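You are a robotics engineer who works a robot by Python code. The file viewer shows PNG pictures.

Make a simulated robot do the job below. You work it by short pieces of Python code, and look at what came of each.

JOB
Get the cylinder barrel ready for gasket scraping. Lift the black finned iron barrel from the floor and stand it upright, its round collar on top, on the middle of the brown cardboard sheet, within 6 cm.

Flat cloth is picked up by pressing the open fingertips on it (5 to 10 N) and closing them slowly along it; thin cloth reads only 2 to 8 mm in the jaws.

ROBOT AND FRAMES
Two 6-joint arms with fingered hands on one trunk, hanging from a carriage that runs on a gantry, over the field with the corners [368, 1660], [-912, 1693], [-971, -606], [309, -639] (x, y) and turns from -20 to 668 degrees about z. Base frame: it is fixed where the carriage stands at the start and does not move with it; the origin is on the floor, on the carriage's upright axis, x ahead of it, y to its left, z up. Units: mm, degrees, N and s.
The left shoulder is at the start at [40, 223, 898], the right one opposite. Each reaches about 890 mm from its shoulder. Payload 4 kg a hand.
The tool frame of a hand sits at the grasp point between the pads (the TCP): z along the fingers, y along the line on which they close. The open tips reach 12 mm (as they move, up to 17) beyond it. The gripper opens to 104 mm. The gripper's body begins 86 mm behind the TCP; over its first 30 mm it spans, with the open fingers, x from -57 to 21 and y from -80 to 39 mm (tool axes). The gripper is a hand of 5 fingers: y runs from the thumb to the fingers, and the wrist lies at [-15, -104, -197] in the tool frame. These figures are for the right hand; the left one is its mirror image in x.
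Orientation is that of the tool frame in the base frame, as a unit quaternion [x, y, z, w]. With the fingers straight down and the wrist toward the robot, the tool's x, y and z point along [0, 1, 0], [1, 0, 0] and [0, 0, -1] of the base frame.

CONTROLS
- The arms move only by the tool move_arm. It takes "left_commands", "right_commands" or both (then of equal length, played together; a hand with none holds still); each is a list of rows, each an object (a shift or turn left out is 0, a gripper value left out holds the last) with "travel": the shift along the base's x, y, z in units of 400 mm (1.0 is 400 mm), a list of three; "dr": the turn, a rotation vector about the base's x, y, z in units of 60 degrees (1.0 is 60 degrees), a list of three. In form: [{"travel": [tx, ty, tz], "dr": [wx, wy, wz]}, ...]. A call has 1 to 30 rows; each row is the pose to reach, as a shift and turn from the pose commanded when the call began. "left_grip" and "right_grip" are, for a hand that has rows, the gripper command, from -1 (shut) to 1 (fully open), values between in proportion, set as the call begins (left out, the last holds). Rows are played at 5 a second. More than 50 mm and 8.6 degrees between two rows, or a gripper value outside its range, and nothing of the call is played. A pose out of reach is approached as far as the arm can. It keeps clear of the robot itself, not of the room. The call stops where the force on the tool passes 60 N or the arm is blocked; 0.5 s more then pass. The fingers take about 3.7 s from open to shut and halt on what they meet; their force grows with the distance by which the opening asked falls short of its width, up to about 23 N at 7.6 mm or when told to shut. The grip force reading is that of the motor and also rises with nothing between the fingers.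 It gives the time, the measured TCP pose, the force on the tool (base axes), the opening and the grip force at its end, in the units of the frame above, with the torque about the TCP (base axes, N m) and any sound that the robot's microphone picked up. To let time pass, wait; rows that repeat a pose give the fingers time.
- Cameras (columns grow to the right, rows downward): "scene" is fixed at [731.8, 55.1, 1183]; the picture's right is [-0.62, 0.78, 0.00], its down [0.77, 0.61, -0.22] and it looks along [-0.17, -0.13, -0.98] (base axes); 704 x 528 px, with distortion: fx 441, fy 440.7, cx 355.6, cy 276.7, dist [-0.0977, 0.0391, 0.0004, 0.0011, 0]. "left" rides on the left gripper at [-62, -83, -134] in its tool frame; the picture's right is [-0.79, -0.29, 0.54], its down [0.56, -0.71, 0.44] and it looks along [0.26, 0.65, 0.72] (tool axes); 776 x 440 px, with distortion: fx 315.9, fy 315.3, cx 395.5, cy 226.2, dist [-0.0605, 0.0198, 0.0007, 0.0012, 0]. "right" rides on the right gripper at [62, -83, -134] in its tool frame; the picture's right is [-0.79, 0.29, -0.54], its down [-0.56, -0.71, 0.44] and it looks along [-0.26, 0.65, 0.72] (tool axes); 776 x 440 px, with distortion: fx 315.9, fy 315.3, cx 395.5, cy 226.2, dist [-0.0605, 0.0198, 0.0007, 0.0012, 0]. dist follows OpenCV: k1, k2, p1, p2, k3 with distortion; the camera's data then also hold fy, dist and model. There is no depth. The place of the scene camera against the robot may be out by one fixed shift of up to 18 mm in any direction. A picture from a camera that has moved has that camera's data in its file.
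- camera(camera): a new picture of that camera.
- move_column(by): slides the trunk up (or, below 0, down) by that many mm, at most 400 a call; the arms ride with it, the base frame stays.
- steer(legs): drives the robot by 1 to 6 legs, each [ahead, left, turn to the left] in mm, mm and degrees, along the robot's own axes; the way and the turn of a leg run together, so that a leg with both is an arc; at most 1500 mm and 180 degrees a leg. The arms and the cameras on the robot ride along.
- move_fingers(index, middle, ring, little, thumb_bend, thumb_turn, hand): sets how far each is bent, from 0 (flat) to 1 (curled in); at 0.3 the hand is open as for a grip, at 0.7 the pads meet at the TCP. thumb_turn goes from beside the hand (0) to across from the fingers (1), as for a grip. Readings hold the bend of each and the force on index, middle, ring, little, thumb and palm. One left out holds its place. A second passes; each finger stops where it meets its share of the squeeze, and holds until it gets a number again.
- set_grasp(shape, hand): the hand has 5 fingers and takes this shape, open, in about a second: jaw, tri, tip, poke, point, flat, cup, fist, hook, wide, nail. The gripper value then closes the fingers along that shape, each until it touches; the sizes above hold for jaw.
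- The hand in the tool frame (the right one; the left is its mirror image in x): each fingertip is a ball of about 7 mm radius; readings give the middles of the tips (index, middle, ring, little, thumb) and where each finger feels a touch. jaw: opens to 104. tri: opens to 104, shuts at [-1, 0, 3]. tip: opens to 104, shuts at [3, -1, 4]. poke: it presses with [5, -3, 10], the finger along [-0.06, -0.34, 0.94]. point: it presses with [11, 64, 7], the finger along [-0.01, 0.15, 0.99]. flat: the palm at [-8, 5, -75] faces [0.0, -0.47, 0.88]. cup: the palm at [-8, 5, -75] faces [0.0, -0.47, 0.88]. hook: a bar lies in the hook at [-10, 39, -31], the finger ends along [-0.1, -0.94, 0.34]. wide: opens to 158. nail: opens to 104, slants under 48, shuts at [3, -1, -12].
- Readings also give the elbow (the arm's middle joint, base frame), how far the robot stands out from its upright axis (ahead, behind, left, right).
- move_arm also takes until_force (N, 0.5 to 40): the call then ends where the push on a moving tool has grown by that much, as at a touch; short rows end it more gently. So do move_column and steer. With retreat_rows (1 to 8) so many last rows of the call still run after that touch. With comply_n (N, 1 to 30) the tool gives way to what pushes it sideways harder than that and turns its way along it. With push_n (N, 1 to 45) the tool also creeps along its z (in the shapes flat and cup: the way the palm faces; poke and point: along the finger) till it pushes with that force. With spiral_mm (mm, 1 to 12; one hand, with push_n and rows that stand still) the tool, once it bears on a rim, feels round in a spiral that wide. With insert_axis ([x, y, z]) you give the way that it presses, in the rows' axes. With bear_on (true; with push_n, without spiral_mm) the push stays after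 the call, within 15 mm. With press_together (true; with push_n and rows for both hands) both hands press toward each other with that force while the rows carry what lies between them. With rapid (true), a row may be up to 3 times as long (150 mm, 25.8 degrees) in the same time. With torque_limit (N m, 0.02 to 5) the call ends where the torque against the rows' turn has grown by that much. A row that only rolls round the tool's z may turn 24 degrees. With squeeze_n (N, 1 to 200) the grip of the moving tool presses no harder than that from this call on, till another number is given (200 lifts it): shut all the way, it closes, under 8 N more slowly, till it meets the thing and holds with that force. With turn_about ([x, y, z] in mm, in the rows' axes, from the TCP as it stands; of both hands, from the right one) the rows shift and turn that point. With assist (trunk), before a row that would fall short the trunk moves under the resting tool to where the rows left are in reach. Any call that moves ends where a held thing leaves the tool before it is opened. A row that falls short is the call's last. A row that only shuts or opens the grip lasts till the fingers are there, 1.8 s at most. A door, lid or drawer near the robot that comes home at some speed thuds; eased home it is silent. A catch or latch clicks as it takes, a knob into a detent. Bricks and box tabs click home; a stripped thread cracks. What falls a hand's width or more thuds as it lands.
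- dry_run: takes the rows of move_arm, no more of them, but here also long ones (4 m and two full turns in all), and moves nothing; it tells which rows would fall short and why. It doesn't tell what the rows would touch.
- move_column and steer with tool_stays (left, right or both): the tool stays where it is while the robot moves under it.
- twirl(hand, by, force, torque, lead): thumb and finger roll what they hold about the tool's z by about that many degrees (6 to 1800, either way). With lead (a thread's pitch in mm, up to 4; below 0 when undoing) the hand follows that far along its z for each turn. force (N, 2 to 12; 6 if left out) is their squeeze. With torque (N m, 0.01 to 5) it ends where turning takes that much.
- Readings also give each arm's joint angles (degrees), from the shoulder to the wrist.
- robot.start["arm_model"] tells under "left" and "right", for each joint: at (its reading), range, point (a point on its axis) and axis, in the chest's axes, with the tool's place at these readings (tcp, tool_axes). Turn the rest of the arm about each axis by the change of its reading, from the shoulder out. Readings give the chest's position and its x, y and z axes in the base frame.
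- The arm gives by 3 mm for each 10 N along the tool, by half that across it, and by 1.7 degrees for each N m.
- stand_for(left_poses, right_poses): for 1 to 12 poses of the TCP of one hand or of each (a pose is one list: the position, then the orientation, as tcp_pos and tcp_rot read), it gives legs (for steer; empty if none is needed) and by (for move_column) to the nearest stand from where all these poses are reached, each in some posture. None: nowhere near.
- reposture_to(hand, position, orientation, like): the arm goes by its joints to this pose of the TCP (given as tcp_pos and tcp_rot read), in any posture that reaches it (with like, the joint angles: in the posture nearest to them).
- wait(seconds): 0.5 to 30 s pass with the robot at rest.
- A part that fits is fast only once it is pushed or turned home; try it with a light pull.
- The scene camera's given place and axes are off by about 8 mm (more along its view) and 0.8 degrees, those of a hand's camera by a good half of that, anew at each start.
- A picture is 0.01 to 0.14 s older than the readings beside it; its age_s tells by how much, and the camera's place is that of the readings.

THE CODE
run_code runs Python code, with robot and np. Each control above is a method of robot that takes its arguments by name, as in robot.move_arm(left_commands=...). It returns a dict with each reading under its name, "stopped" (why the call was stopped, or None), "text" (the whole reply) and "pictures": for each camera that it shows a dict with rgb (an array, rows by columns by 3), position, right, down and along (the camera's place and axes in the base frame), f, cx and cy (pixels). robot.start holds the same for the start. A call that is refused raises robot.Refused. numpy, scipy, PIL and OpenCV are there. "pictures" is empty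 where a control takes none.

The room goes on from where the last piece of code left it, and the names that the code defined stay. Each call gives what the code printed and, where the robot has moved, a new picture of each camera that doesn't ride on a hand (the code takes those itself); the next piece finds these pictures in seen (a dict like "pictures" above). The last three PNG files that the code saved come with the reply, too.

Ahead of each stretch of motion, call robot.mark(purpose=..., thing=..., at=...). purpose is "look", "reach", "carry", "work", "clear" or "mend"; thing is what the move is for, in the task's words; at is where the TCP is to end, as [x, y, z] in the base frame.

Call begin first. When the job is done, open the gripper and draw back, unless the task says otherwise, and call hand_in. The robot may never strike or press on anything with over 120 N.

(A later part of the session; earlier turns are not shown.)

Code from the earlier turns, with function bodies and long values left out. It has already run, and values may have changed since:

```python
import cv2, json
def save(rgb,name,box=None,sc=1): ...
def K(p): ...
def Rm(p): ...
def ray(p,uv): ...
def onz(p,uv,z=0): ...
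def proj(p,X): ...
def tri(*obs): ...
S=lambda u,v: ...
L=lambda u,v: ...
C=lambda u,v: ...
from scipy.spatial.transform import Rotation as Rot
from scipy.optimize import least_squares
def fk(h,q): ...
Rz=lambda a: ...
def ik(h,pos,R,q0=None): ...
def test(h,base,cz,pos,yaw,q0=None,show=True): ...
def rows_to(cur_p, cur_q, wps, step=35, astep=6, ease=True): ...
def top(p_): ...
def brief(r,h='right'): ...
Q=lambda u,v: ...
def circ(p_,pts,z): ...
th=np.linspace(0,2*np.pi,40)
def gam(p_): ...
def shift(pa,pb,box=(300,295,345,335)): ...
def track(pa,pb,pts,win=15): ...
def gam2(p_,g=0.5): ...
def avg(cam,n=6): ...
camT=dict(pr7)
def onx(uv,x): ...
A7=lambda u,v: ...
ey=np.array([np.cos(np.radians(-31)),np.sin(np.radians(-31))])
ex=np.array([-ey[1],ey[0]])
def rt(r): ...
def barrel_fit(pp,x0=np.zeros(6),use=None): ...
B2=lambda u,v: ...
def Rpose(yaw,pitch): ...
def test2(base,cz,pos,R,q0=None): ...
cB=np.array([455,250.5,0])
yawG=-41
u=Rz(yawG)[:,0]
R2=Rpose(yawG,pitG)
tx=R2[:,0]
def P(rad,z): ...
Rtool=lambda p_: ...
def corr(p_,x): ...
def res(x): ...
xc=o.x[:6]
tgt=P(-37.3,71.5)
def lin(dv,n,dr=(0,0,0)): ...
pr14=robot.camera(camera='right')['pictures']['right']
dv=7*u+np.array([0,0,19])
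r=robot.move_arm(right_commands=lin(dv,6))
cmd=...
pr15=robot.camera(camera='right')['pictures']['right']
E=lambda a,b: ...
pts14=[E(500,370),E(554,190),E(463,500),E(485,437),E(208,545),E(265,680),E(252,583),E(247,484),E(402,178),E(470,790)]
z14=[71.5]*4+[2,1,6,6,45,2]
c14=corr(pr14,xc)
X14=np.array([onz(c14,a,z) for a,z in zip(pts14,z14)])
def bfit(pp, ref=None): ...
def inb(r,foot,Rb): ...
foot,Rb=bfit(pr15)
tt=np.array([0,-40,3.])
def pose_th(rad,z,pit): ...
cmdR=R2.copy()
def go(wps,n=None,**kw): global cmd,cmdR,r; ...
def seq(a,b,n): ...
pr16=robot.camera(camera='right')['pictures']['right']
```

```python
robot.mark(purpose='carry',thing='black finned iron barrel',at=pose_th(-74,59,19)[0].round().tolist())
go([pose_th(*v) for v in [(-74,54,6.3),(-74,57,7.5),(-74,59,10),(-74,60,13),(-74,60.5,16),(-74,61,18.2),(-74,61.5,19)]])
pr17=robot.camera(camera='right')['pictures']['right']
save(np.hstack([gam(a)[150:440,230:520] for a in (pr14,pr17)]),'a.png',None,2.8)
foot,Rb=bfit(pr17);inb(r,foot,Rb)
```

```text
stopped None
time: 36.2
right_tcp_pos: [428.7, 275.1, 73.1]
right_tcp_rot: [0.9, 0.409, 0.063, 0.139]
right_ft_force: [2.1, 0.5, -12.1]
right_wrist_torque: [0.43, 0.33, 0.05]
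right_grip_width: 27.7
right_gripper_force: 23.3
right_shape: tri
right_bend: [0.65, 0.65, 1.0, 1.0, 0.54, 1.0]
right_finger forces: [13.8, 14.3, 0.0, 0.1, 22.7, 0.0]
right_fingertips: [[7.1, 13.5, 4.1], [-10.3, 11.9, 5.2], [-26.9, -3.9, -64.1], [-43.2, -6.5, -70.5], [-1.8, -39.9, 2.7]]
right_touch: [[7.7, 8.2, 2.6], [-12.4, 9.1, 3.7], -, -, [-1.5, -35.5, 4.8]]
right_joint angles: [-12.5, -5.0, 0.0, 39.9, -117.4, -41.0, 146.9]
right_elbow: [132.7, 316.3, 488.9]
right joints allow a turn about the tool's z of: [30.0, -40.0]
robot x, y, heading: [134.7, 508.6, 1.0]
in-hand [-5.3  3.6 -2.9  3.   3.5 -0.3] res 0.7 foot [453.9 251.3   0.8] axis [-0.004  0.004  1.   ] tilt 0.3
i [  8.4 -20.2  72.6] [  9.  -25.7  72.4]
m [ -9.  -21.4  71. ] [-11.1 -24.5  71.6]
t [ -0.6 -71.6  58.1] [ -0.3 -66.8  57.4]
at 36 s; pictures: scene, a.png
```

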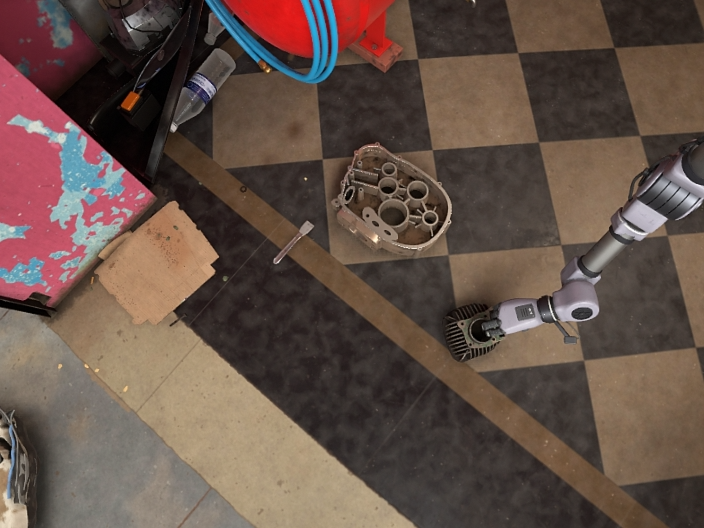

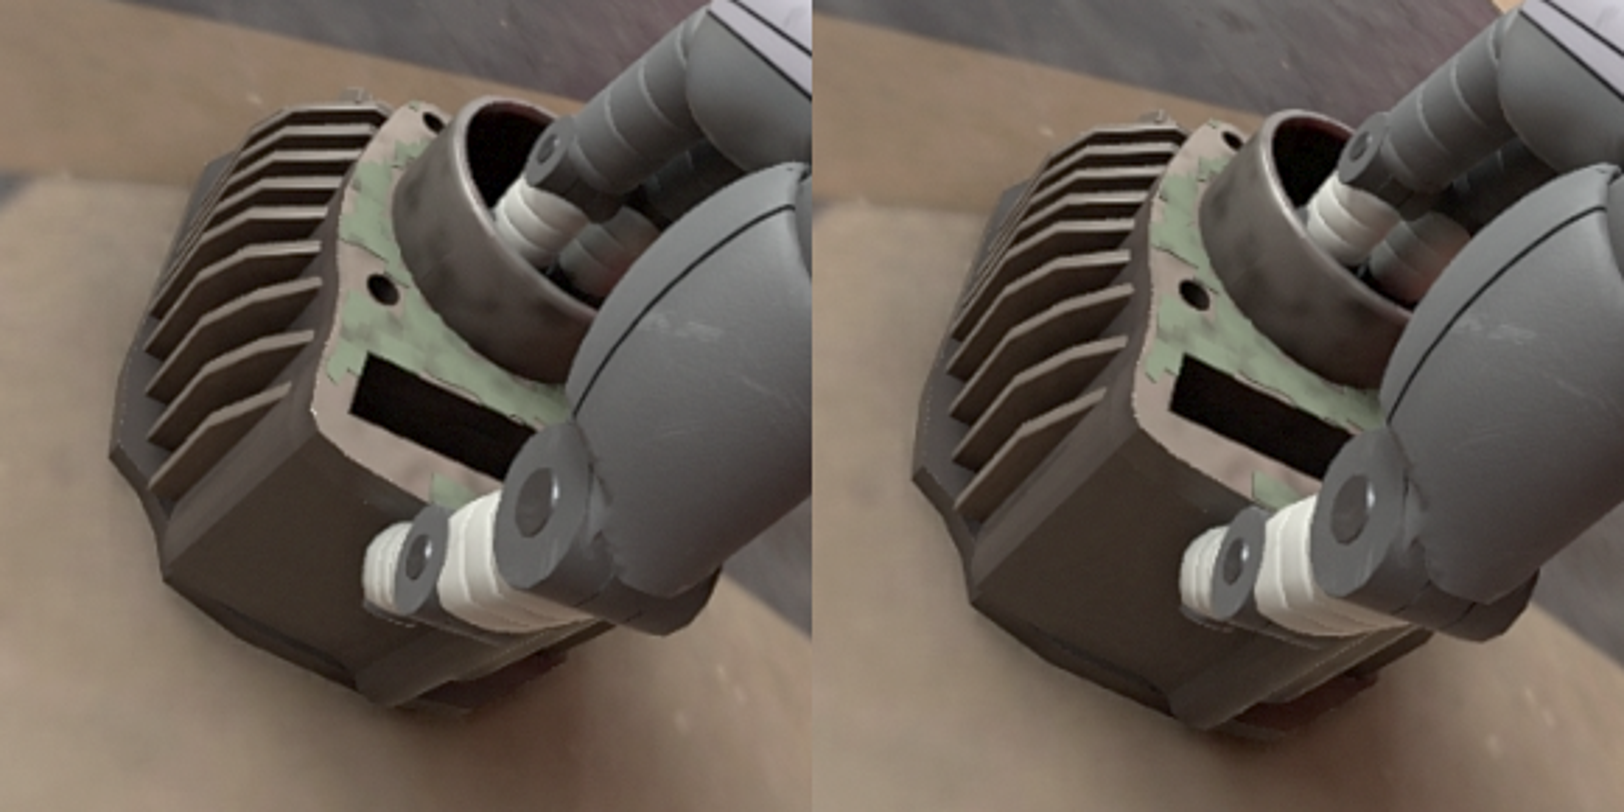

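```python
robot.mark(purpose='carry',thing='black finned iron barrel',at=pose_th(-66,74,19)[0].round().tolist())
go([pose_th(*v) for v in seq((-74,61.5,19),(-66,79,19),6)])
pr18=robot.camera(camera='right')['pictures']['right']
save(np.hstack([gam(a)[150:440,230:520] for a in (pr17,pr18)]),'a.png',None,2.8)
trk={'p':pr17,'n':track(pr14,pr17,pts14,19)}
def bfit2(pp):
    n=track(trk['p'],pp,trk['n'],21);c=corr(pp,xc)
    T=lambda x:proj(c14,Rot.from_rotvec(x[3:],degrees=True).apply(X14-cB)+cB+x[:3])
    o=least_squares(lambda x:(T(x)-n).ravel(),np.zeros(6),loss='soft_l1',f_scale=.5)
    trk['p']=pp;trk['n']=T(o.x)
    D=Rm(c)@np.linalg.inv(Rm(c14));Rb=D@Rot.from_rotvec(o.x[3:],degrees=True).as_matrix();foot=c['position']+D@(cB+o.x[:3]-c14['position'])
    ax=Rb[:,2];print('in-hand',o.x.round(1),'res',np.abs(o.fun).reshape(-1,2).max(1).round(1),'foot',foot.round(1),'axis',ax.round(3),'tilt',np.degrees(np.arccos(min(1,ax[2]/np.linalg.norm(ax)))).round(1),'far edge z',(foot+Rb@(76*u))[2].round(1))
    return foot,Rb
foot,Rb=bfit2(pr18);inb(r,foot,Rb)
```

```text
stopped None
time: 38.1
right_tcp_pos: [439.1, 268.7, 103.2]
right_tcp_rot: [0.897, 0.408, 0.071, 0.155]
right_ft_force: [4.2, -1.2, 5.6]
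right_wrist_torque: [0.0, -0.02, 0.08]
right_grip_width: 1.6
right_gripper_force: 22.8
right_shape: tri
right_bend: [0.72, 0.73, 1.0, 1.0, 0.61, 1.0]
right_finger forces: [0.0, 9.3, 0.1, 0.0, 0.0, 0.1]
right_fingertips: [[5.2, -3.9, 1.4], [-10.0, -3.1, 1.4], [-26.9, -3.9, -64.1], [-43.2, -6.5, -70.5], [-1.8, -11.9, -0.6]]
right_touch: [-, [-12.0, -5.8, 8.4], -, -, -]
right_joint angles: [-16.9, -5.7, 0.0, 50.5, -113.2, -40.0, 139.5]
right_elbow: [110.2, 319.3, 494.4]
right joints allow a turn about the tool's z of: [30.0, -50.0]
robot x, y, heading: [134.8, 508.6, 1.0]
in-hand [-29.5  25.1   1.8   5.7   8.7  -6.7] res [ 12.5  11.5  89.    8.7  15.2   4.9   7.7   3.5  10.8 158.2] foot [441.5 262.7  35.8] axis [ 0.054 -0.026  0.998] tilt 3.5 far edge z 31.5
i [  5.6 -13.4  64.3] None
m [ -9.4 -10.9  64.3] [-11.3 -10.5  56.8]
t [ -2.3 -20.7  62.9] None
at 38 s; pictures: scene, a.png
```

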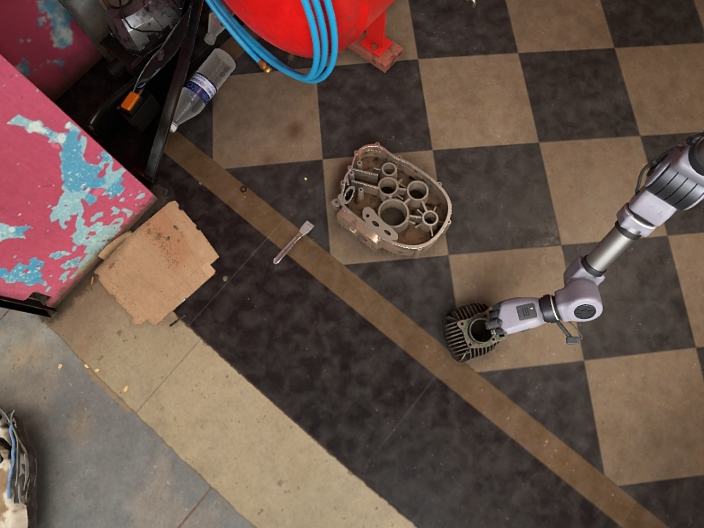

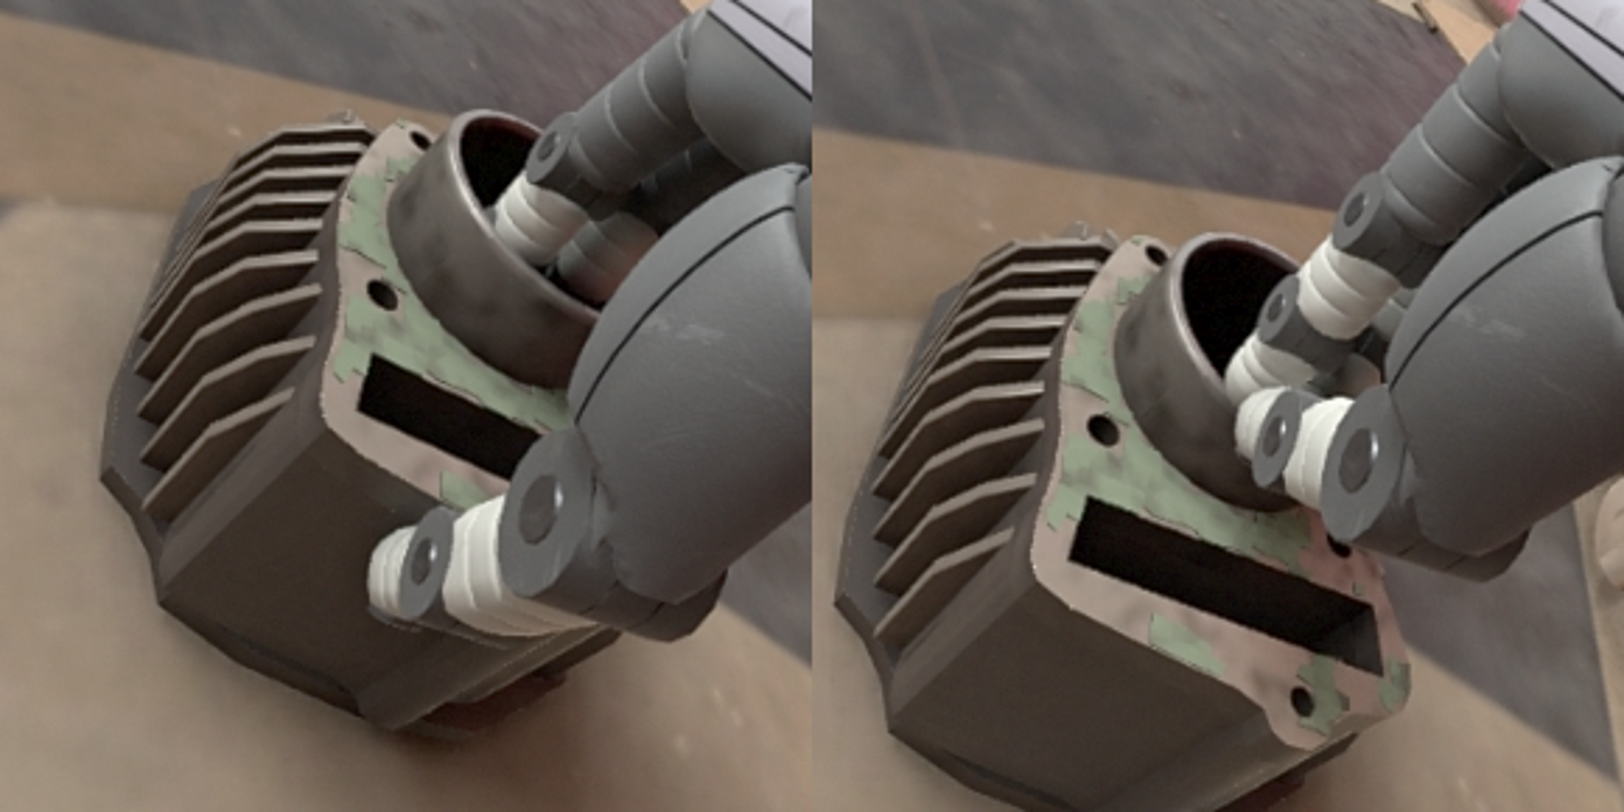

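```python
c18=corr(pr18,xc)
G=lambda a,b:(230+(a-812)/2.8-.5,150+b/2.8-.5)
for nm,q,X in (('h3',(1104,429),X14[0]),('h5',(1157,255),X14[1]),('sC',(1068,560),X14[2]),('sD',(1087,497),X14[3])): print(nm,onz(c18,G(*q),71.5).round(1),X.round(1))
for nm,q in dict(sC=(1068,560),sD=(1087,497),sA=(1372,603),sB=(1385,678),w1=(1075,610),w2=(1160,655),w3=(1260,707),boss=(1305,750),w4=(1400,705)).items():
    w=onz(c18,G(*q),71.5)-cB;print(nm,'u-frame',round(w@tx,1),round(w@u,1),'slot-frame',round(w[:2]@ex,1),round(w[:2]@ey,1))
camC=corr(camT,xc)
def onx2(uv,x):
    o,d=ray(camC,uv);return (o+d*(x-o[0])/d[0]).round(1)
print('y26: index DIP',onx2(A7(922,92),16.5),'PIP',onx2(Q(862,378),18),'tip',onx2(A7(895,215),9))
print('y-42: thumb DIP',onx2(A7(790,755),8),'PIP',onx2(A7(1003,635),10),'tip',onx2(A7(760,790),0))
print('open: index DIP',onx2(Q(826,390),18),'PIP',onx2(Q(864,366),19),'tip',onx2(Q(818,410),11))
print('open: thumb DIP',onx2(Q(742,733),8),'PIP',onx2(Q(836,637),10),'tip',onx2(Q(725,800),0))
print('shut: index DIP',onx2(G(1275,308),13.5),'PIP',onx2(G(1355,208),16),'thumb DIP',onx2(G(1277,437),6.5),'PIP',onx2(G(1358,457),8.5))
print('y12: index DIP',onx2(G(1290,243),15),'PIP',onx2(G(1362,150),17))
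trk={'p':pr14,'n':np.array(pts14)}
f15=bfit2(pr15)
save(gam(pr18),'a.png',(220,130,560,440),3.5)
save(seen['scene']['rgb'],'b.png',(430,270,590,380),8)
```

```text
h3 [448.3 287.8  71.5] [447.8 290.8  71.5]
h5 [495.7 249.4  71.5] [494.8 253.1  71.5]
sC [424.1 306.6  71.5] [424.7 309.1  71.5]
sD [434.8 297.9  71.5] [435.  300.   71.5]
sC u-frame 22.1 -60.1 slot-frame 32.2 -55.4
sD u-frame 22.5 -46.3 slot-frame 30.2 -41.7
sA u-frame -46.8 -34.6 slot-frame -40.1 -42.2
sB u-frame -50.3 -50.4 slot-frame -40.8 -58.4
w1 u-frame 18.1 -68.0 slot-frame 29.6 -63.8
w2 u-frame 0.8 -68.2 slot-frame 12.7 -67.1
w3 u-frame -20.7 -68.6 slot-frame -8.5 -71.1
boss u-frame -31.3 -72.2 slot-frame -18.2 -76.5
w4 u-frame -54.3 -54.5 slot-frame -44.0 -63.1
y26: index DIP [ 16.5  30.3 -11.5] PIP [ 18.   34.8 -36.5] tip [ 9.  23.9  1.9]
y-42: thumb DIP [  8.  -46.2 -16.7] PIP [ 10.  -43.3 -47.9] tip [  0.  -42.6   4.5]
open: index DIP [ 18.   47.3 -14.6] PIP [ 19.   38.2 -37.4] tip [11.  58.2  4.3]
open: thumb DIP [  8.  -52.6 -15. ] PIP [ 10.  -39.2 -44.7] tip [  0.  -62.2  -0.4]
shut: index DIP [ 13.5   0.7 -13.2] PIP [ 16.    9.4 -37.4] thumb DIP [  6.5 -23.6 -16.4] PIP [  8.5 -36.5 -45.9]
y12: index DIP [ 15.   16.3 -12.5] PIP [ 17.   25.4 -34.7]
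in-hand [-4.7  4.2 -9.   1.9  2.5  0. ] res [0.2 0.5 0.3 0.1 0.4 3.6 0.9 0.6 0.3 3.8] foot [452.7 251.3   6. ] axis [ 0.045 -0.033  0.998] tilt 3.2 far edge z 1.8
at 38 s; pictures: a.png, b.png
```

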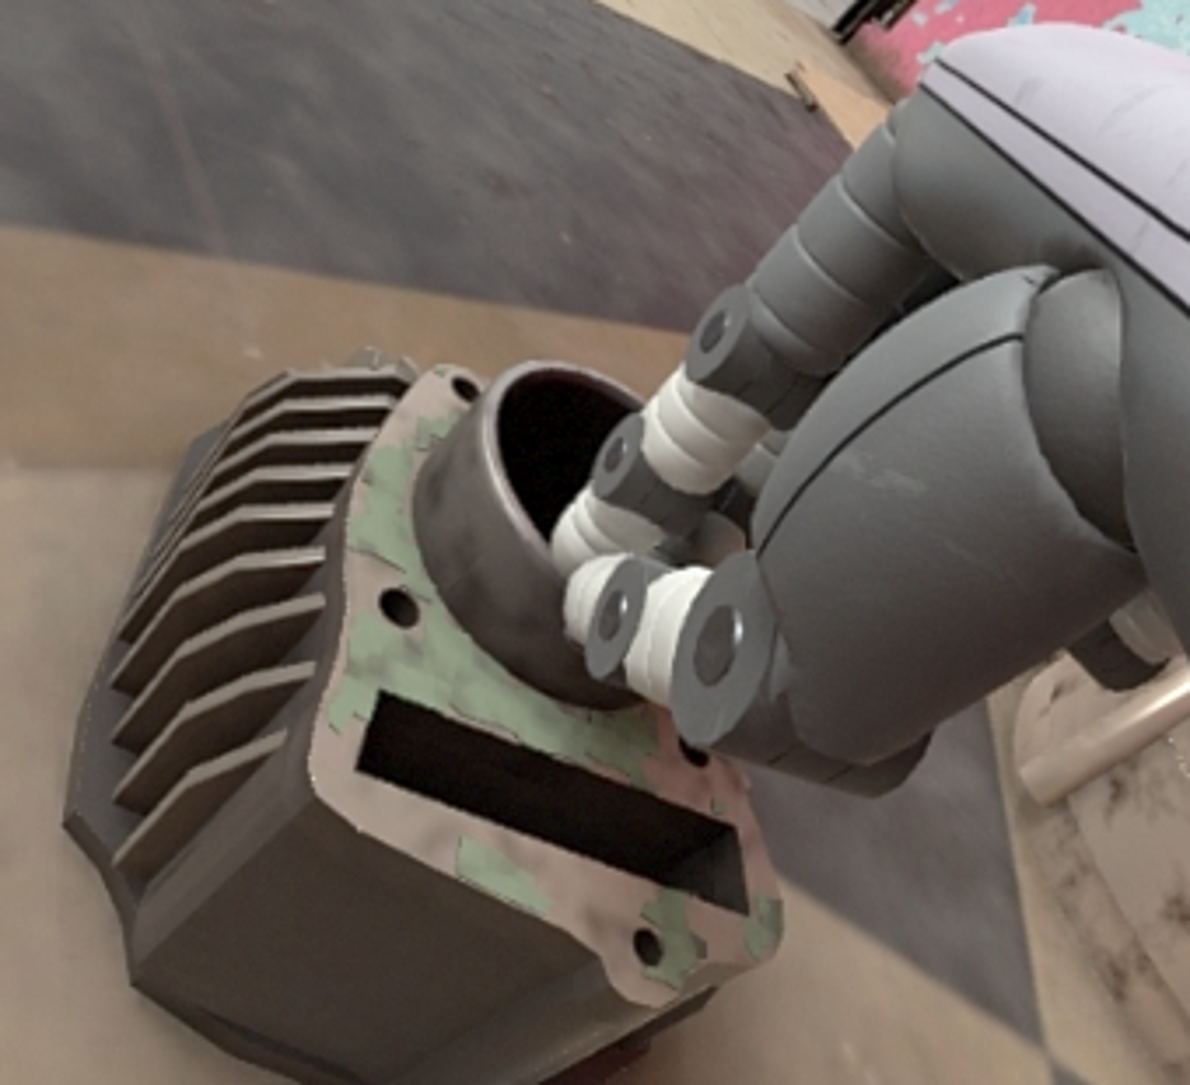

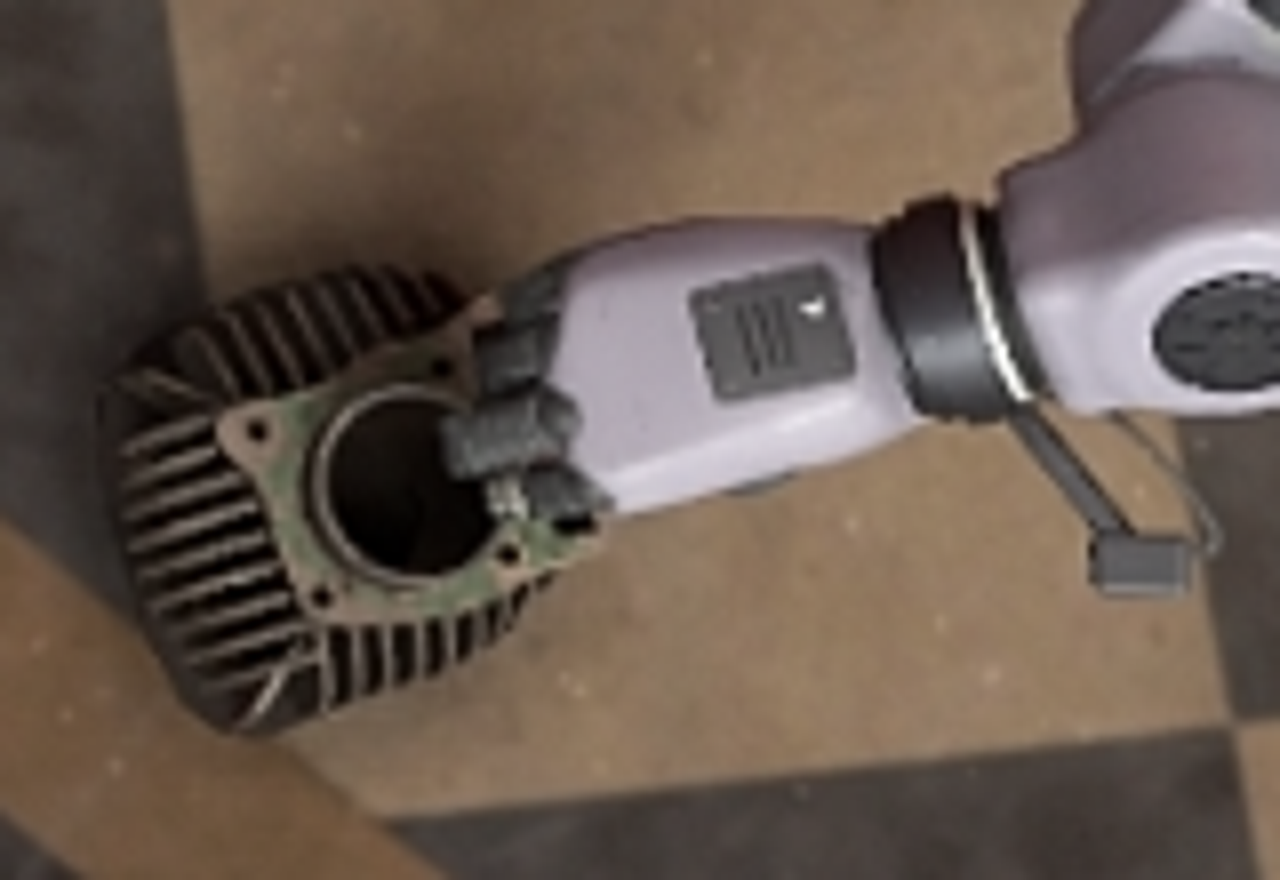

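```python
cB2=np.array([455.4,248.2,0]);yaw3=-33;ty3=Rz(yaw3)[:,0];tx3=Rz(yaw3)[:,1]
def P3(rad,z,lat=10.2): return cB2+rad*ty3+lat*tx3+np.array([0,0,z])
from scipy.spatial.transform import Slerp
def path(keys,n):
    ps_=[cmd]+[np.array(k[0],float) for k in keys];Rs=Rot.from_matrix([cmdR]+[k[1] for k in keys])
    L_=[max(np.linalg.norm(ps_[i+1]-ps_[i]),(Rs[i+1]*Rs[i].inv()).magnitude()*150,1e-3) for i in range(len(keys))];cs=np.r_[0,np.cumsum(L_)];sl=Slerp(cs,Rs);out=[]
    for k in range(1,n+1):
        a=k/n;t=min(cs[-1],a*a*(3-2*a)*cs[-1]);out.append((np.array([np.interp(t,cs,[q[j] for q in ps_]) for j in range(3)]),sl(t).as_matrix()))
    return out
R3=Rpose(yaw3,5)
robot.mark(purpose='mend',thing='black finned iron barrel',at=P3(-36,113).round().tolist())
if go(path([(cmd+[0,0,14],cmdR),(P3(-36,113),R3)],6),right_grip=0.2) and r['right_tcp_pos'][2]>108:
    r=robot.set_grasp(shape='jaw',hand='right');rt(r)
print(cmd)
pr19=robot.camera(camera='right')['pictures']['right'];c19=corr(pr19,xc)
im=cv2.resize(gam(pr19),None,fx=4,fy=4,interpolation=cv2.INTER_CUBIC)
for uv in proj(c19,np.c_[cB2[0]+31.1*np.cos(th),cB2[1]+31.1*np.sin(th),91.8+0*th]): cv2.circle(im,(int((uv[0]+.5)*4),int((uv[1]+.5)*4)),2,(0,255,0),-1)
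Rt=Rot.from_quat(r['right_tcp_rot']).as_matrix()
for uv in proj(c19,np.array(r['right_fingertips'])@Rt.T+r['right_tcp_pos']): cv2.circle(im,(int((uv[0]+.5)*4),int((uv[1]+.5)*4)),4,(255,255,0),-1)
save(im,'a.png',(900,660,2000,1760))
```

```text
stopped None
time: 39.6
right_tcp_pos: [431.2, 274.4, 112.3]
right_tcp_rot: [0.877, 0.478, 0.02, 0.037]
right_ft_force: [0.2, -0.3, 0.4]
right_wrist_torque: [0.0, -0.01, 0.02]
right_grip_width: 62.6
right_gripper_force: 0.1
right_shape: tri
right_bend: [0.46, 0.46, 0.95, 0.96, 0.46, 0.99]
right_finger forces: [0.0, 0.0, 0.1, 0.0, 0.0, 0.0]
right_fingertips: [[8.9, 37.9, 3.4], [-9.6, 37.8, 4.4], [-26.0, -6.6, -55.0], [-42.2, -10.0, -61.8], [0.1, -38.9, 3.5]]
right_joint angles: [-21.3, -6.6, 0.0, 65.9, -78.4, -25.8, 97.8]
right_elbow: [83.8, 326.0, 501.8]
right joints allow a turn about the tool's z of: [20.0, -20.0]
robot x, y, heading: [134.7, 508.6, 1.0]
stopped None
time: 40.5
right_tcp_pos: [431.1, 274.9, 112.1]
right_tcp_rot: [0.878, 0.477, 0.02, 0.037]
right_ft_force: [0.2, 0.6, -0.8]
right_wrist_torque: [0.03, 0.04, 0.0]
right_grip_width: 96.9
right_gripper_force: 0.1
right_shape: jaw
right_bend: [0.31, 0.3, 0.36, 0.42, 0.34, 0.98]
right_finger forces: [0.1, 0.0, 0.0, 0.1, 0.0, 0.0]
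right_fingertips: [[10.7, 56.9, 3.8], [-9.4, 58.5, 3.8], [-30.1, 50.5, 2.3], [-52.5, 44.9, -13.6], [0.3, -59.2, 2.3]]
right_joint angles: [-21.3, -6.7, 0.0, 65.8, -78.7, -25.9, 98.1]
right_elbow: [83.8, 326.0, 501.8]
robot x, y, heading: [134.7, 508.6, 1.0]
[430.76317771 276.36144505 113.        ]
at 41 s; pictures: scene, a.png
```

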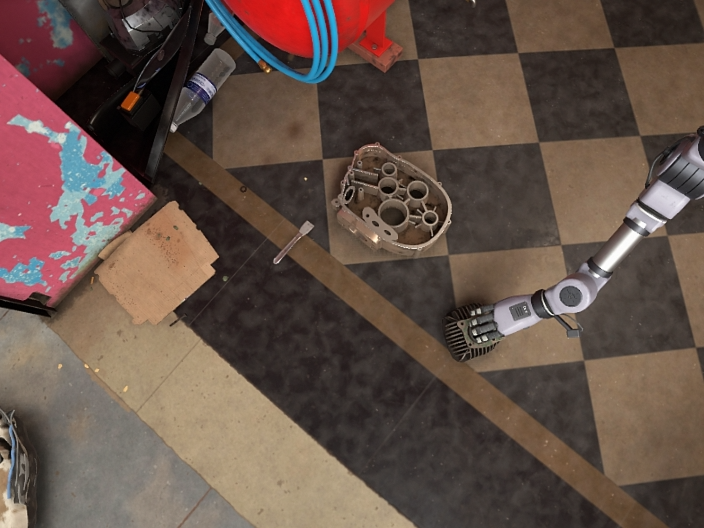

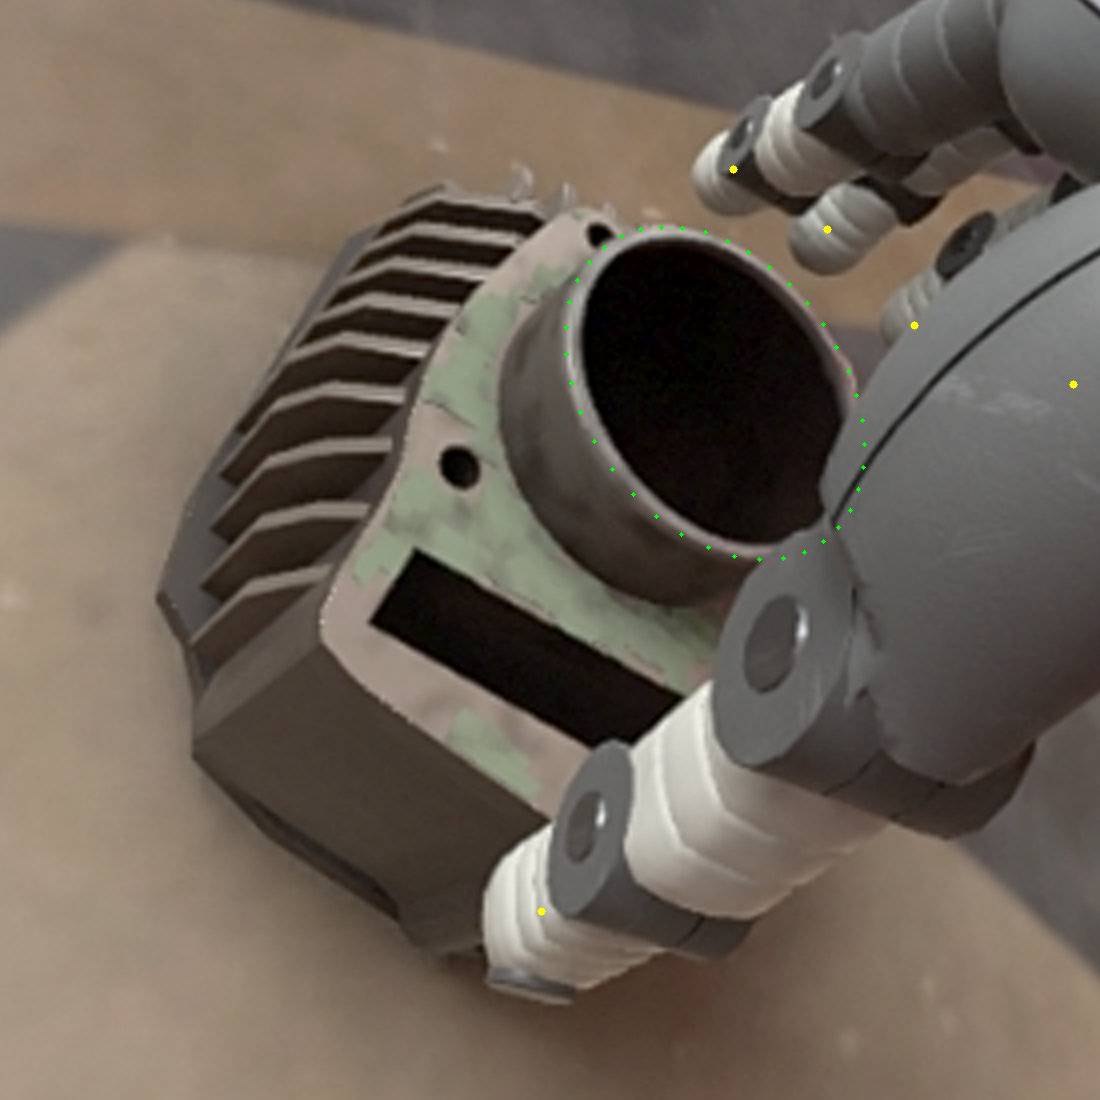

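```python
robot.mark(purpose='mend',thing='black finned iron barrel',at=P3(-37,67).round().tolist())
wp=[(-36.5,112),(-37.5,111),(-38.5,109.5),(-39.5,108),(-40,106),(-40,103),(-40,99),(-40,94),(-39.5,89),(-39,84),(-38.5,79),(-38,74),(-37.5,70),(-37.5,68)]
ok=go([(P3(a,z,10.7),R3) for a,z in wp],right_grip=0.36,until_force=18)
pr20=robot.camera(camera='right')['pictures']['right'];save(gam(pr20),'a.png',(220,130,560,440),3.5)
def inb3(r,foot=None,Rb=np.eye(3)):
    foot=cB2 if foot is None else foot
    Rt=Rot.from_quat(r['right_tcp_rot']).as_matrix()
    f=lambda t:(lambda w:np.array([w@tx3,w@ty3,w[2]]).round(1))(Rb.T@(Rt@np.array(t)+r['right_tcp_pos']-foot))
    print('tcp',f([0,0,0]))
    for nm,t,tc in zip('imrlt',r['right_fingertips'],r.get('right_touch') or [None]*5): print(nm,f(t),None if tc is None else f(tc))
inb3(r)
```

```text
stopped stopped in row 13 (right hand): the force on the tool changed by as much as was asked; the commanded pose now lies on the row's line, as far along as the tool got
time: 44.3
right_tcp_pos: [428.3, 279.1, 82.7]
right_tcp_rot: [0.879, 0.474, 0.022, 0.046]
right_ft_force: [-1.9, 2.6, 4.0]
right_wrist_torque: [-0.18, -0.17, -0.01]
right_grip_width: 70.0
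right_gripper_force: 0.0
right_shape: jaw
right_bend: [0.43, 0.42, 0.43, 0.42, 0.43, 0.99]
right_finger forces: [3.6, 0.0, 4.9, 0.0, 0.1, 0.0]
right_fingertips: [[9.0, 42.3, 4.3], [-9.9, 42.8, 4.1], [-30.1, 42.0, 0.3], [-51.9, 43.1, -13.3], [0.0, -43.7, 3.2]]
right_touch: [[15.7, 46.9, -9.0], -, [-34.3, 51.1, -8.0], -, -]
right_joint angles: [-17.4, -4.7, 0.0, 54.6, -94.2, -25.5, 116.9]
right_elbow: [105.6, 312.6, 492.3]
right joints allow a turn about the tool's z of: [30.0, -30.0]
robot x, y, heading: [134.8, 508.6, 1.0]
stopped in row 13 (right hand): the force on the tool changed by as much as was asked; the commanded pose now lies on the row's line, as far along as the tool got
tcp [ 11.2 -39.6  82.7]
i [19.9  3.  82.7] [26.6  6.3 96.3]
m [ 1.   3.4 83. ] None
r [-19.2   2.1  86.8] [-23.4  10.3  96. ]
l [-40.9   1.7 100.6] None
t [ 11.4 -82.7  75.1] None
at 44 s; pictures: scene, a.png
```

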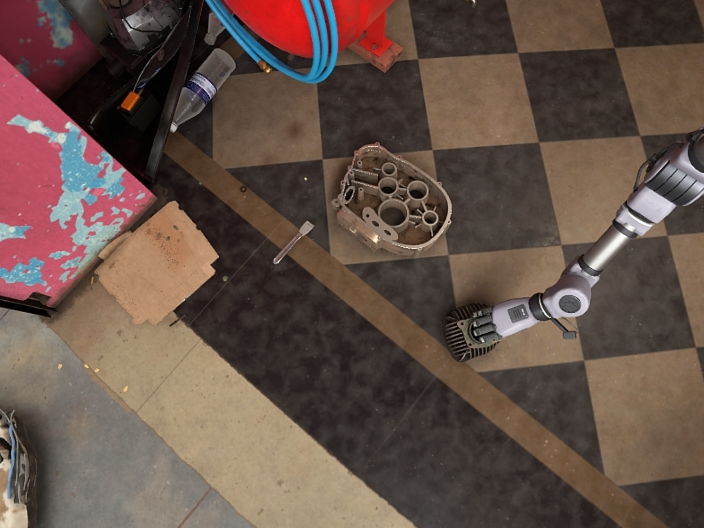

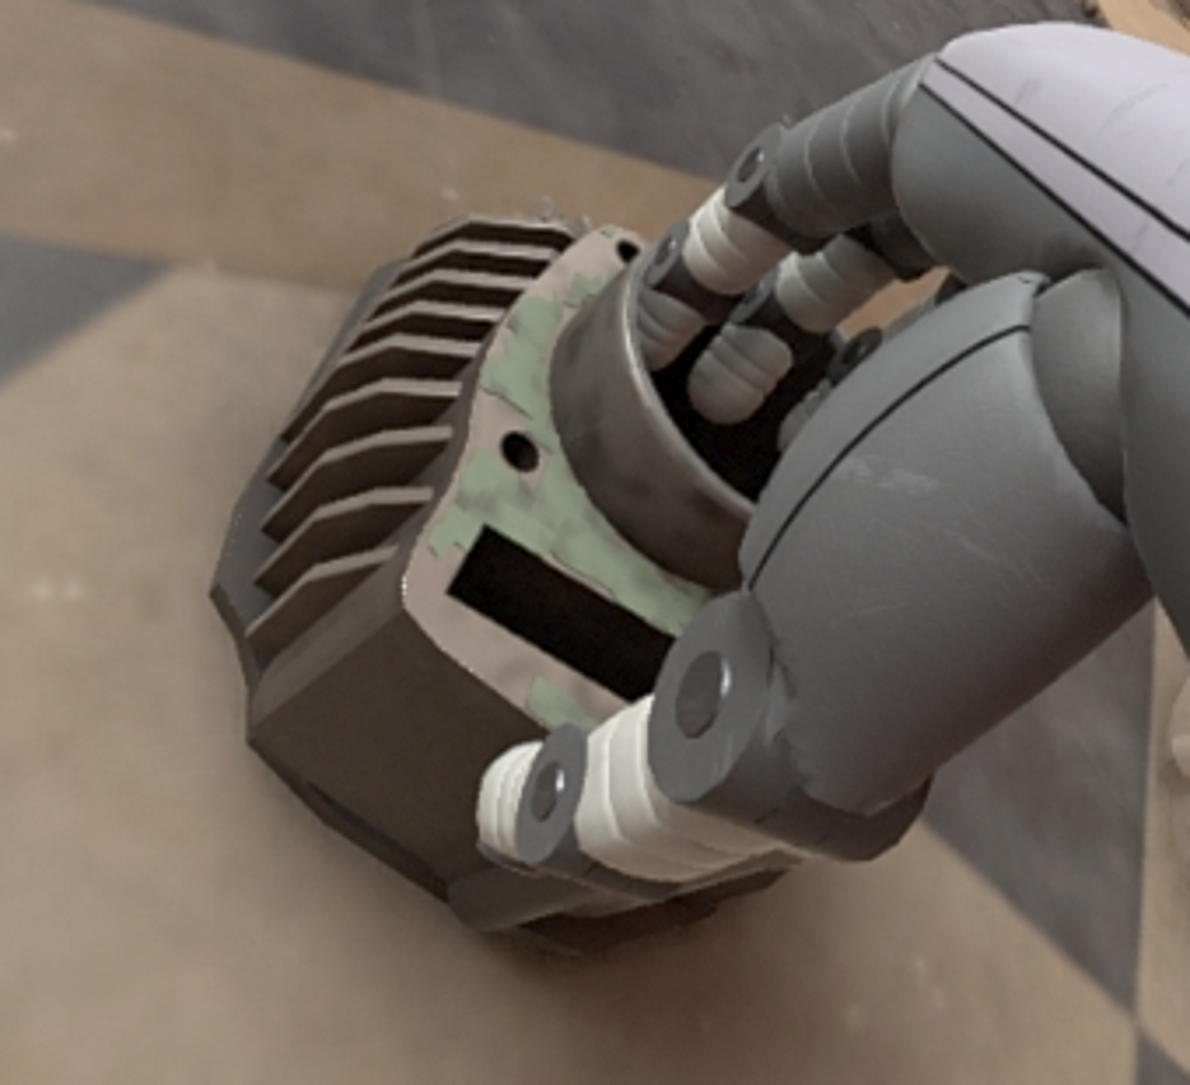

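```python
cmd=np.array(r['right_tcp_pos'])+[0,0,-1.2]+0.5*ty3;cmdR=R3
robot.mark(purpose='mend',thing='black finned iron barrel',at=P3(-42,68).round().tolist())
wp=[(-42,81.5),(-43.5,80),(-43.5,77),(-43,73),(-42,69),(-41,66)]
ok=go([(P3(a,z,11.2),R3) for a,z in wp],until_force=24)
pr21=robot.camera(camera='right')['pictures']['right'];save(gam(pr21),'a.png',(220,130,560,440),3.5)
inb3(r)
```

```text
stopped None
time: 46.0
right_tcp_pos: [425.8, 280.4, 67.0]
right_tcp_rot: [0.878, 0.475, 0.023, 0.043]
right_ft_force: [-3.2, 3.5, 5.3]
right_wrist_torque: [-0.25, -0.28, 0.03]
right_grip_width: 69.3
right_gripper_force: 0.0
right_shape: jaw
right_bend: [0.44, 0.42, 0.44, 0.42, 0.43, 0.99]
right_finger forces: [7.8, 0.0, 10.5, 0.2, 0.1, 0.0]
right_fingertips: [[8.8, 40.6, 3.8], [-9.9, 42.8, 4.1], [-29.2, 41.1, 1.0], [-51.9, 43.1, -13.3], [0.0, -43.7, 3.2]]
right_touch: [[16.4, 47.8, -18.9], -, [-36.6, 52.8, -14.1], -, -]
right_joint angles: [-15.3, -3.7, 0.0, 49.1, -100.0, -25.1, 124.3]
right_elbow: [117.0, 305.3, 487.9]
right joints allow a turn about the tool's z of: [40.0, -20.0]
robot x, y, heading: [134.8, 508.6, 1.0]
tcp [ 10.9 -42.4  67. ]
i [19.6 -1.6 67.2] [27.2  3.4 90.5]
m [ 0.9  0.6 67.1] None
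r [-18.4  -1.4  70. ] [-25.9   8.7  86.2]
l [-41.1  -0.9  84.5] None
t [ 11.  -85.5  59.6] None
at 46 s; pictures: scene, a.png
```

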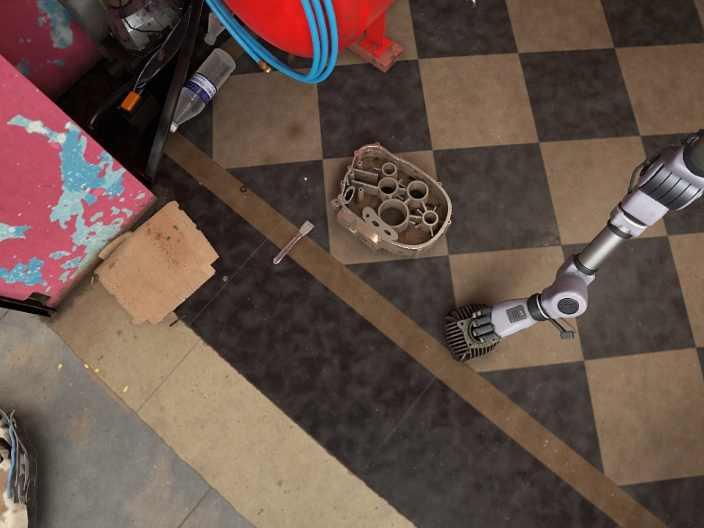

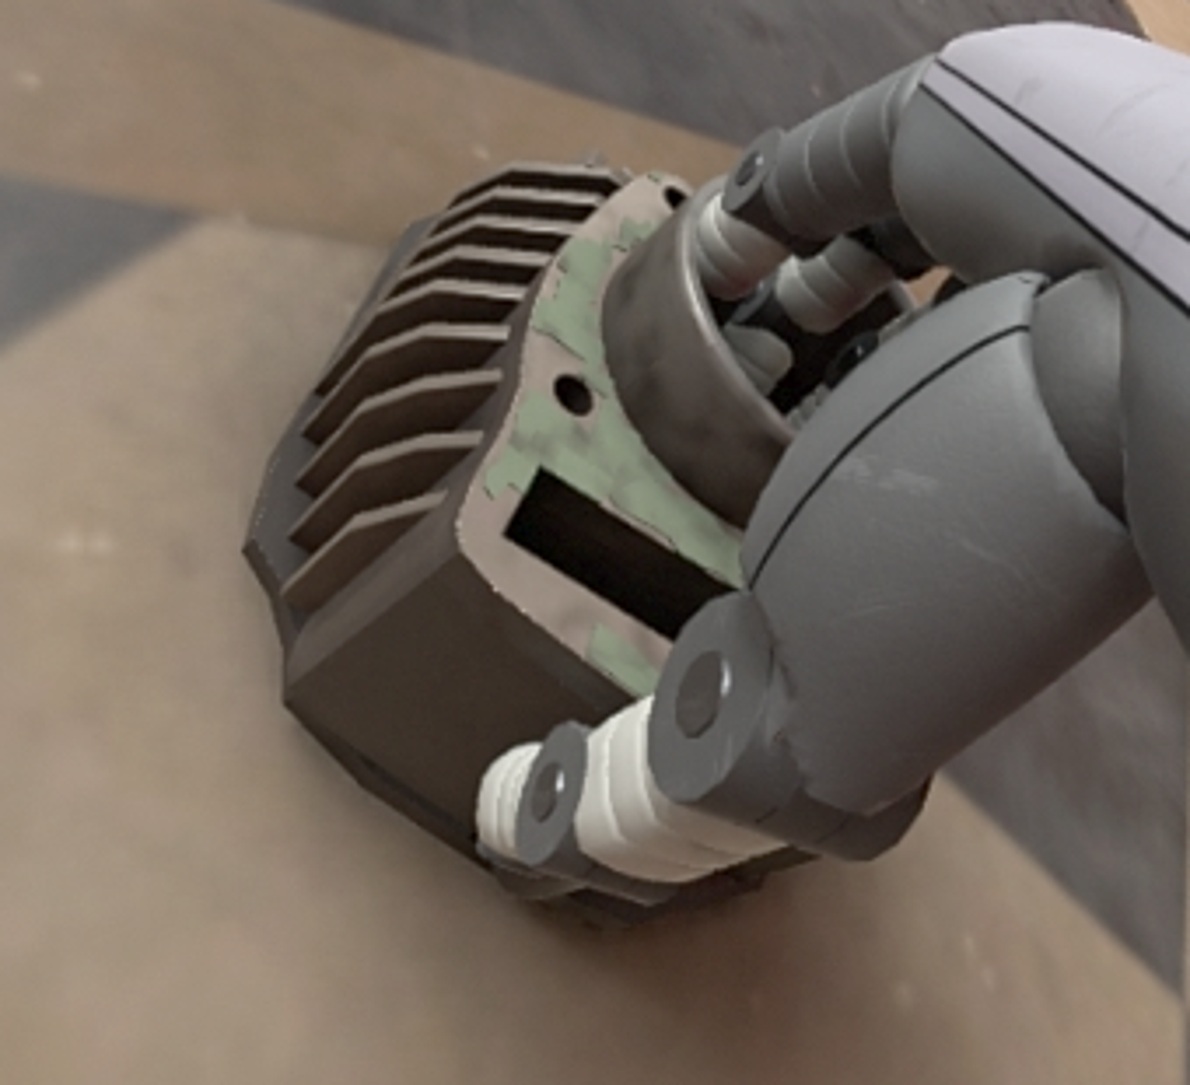

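```python
robot.mark(purpose='mend',thing='black finned iron barrel',at=cmd.round().tolist())
ok=go([(cmd,cmdR)]*4,right_grip=-1)
pr22=robot.camera(camera='right')['pictures']['right'];save(gam(pr22),'a.png',(220,130,560,440),3.5)
inb3(r)
```

```text
stopped None
time: 49.2
right_tcp_pos: [426.7, 278.7, 65.7]
right_tcp_rot: [0.879, 0.475, 0.02, 0.038]
right_ft_force: [0.2, 0.3, 3.5]
right_mean force: [-0.19, 1.1, 1.78]
right_wrist_torque: [-0.09, 0.07, 0.05]
right_grip_width: 28.0
right_gripper_force: 23.0
right_shape: jaw
right_bend: [0.6, 0.64, 0.57, 0.67, 0.57, 1.0]
right_finger forces: [12.2, 9.2, 5.7, 1.0, 24.4, 0.0]
right_fingertips: [[6.3, 19.7, 3.4], [-9.7, 13.9, 4.5], [-27.5, 25.1, 0.2], [-46.5, 12.7, -12.6], [-0.6, -34.7, 3.0]]
right_touch: [[10.8, 16.5, 4.1], [-10.2, 10.6, 3.8], [-32.0, 22.4, -0.4], [-50.6, 12.7, -5.0], [-0.6, -30.2, 3.9]]
right_joint angles: [-15.1, -3.8, 0.0, 49.1, -98.3, -24.7, 122.7]
right_elbow: [118.7, 310.8, 489.7]
right joints allow a turn about the tool's z of: [40.0, -20.0]
robot x, y, heading: [134.7, 508.6, 1.0]
tcp [  9.9 -40.7  65.7]
i [ 16.2 -20.7  64. ] [ 20.7 -23.8  63. ]
m [  0.2 -26.5  62.4] [ -0.3 -29.8  62.8]
r [-17.7 -15.8  67.7] [-22.1 -18.5  68.1]
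l [-36.6 -29.3  79.4] [-40.7 -28.7  71.8]
t [  9.5 -75.   59.7] [  9.5 -70.4  59.2]
at 49 s; pictures: scene, a.png
```

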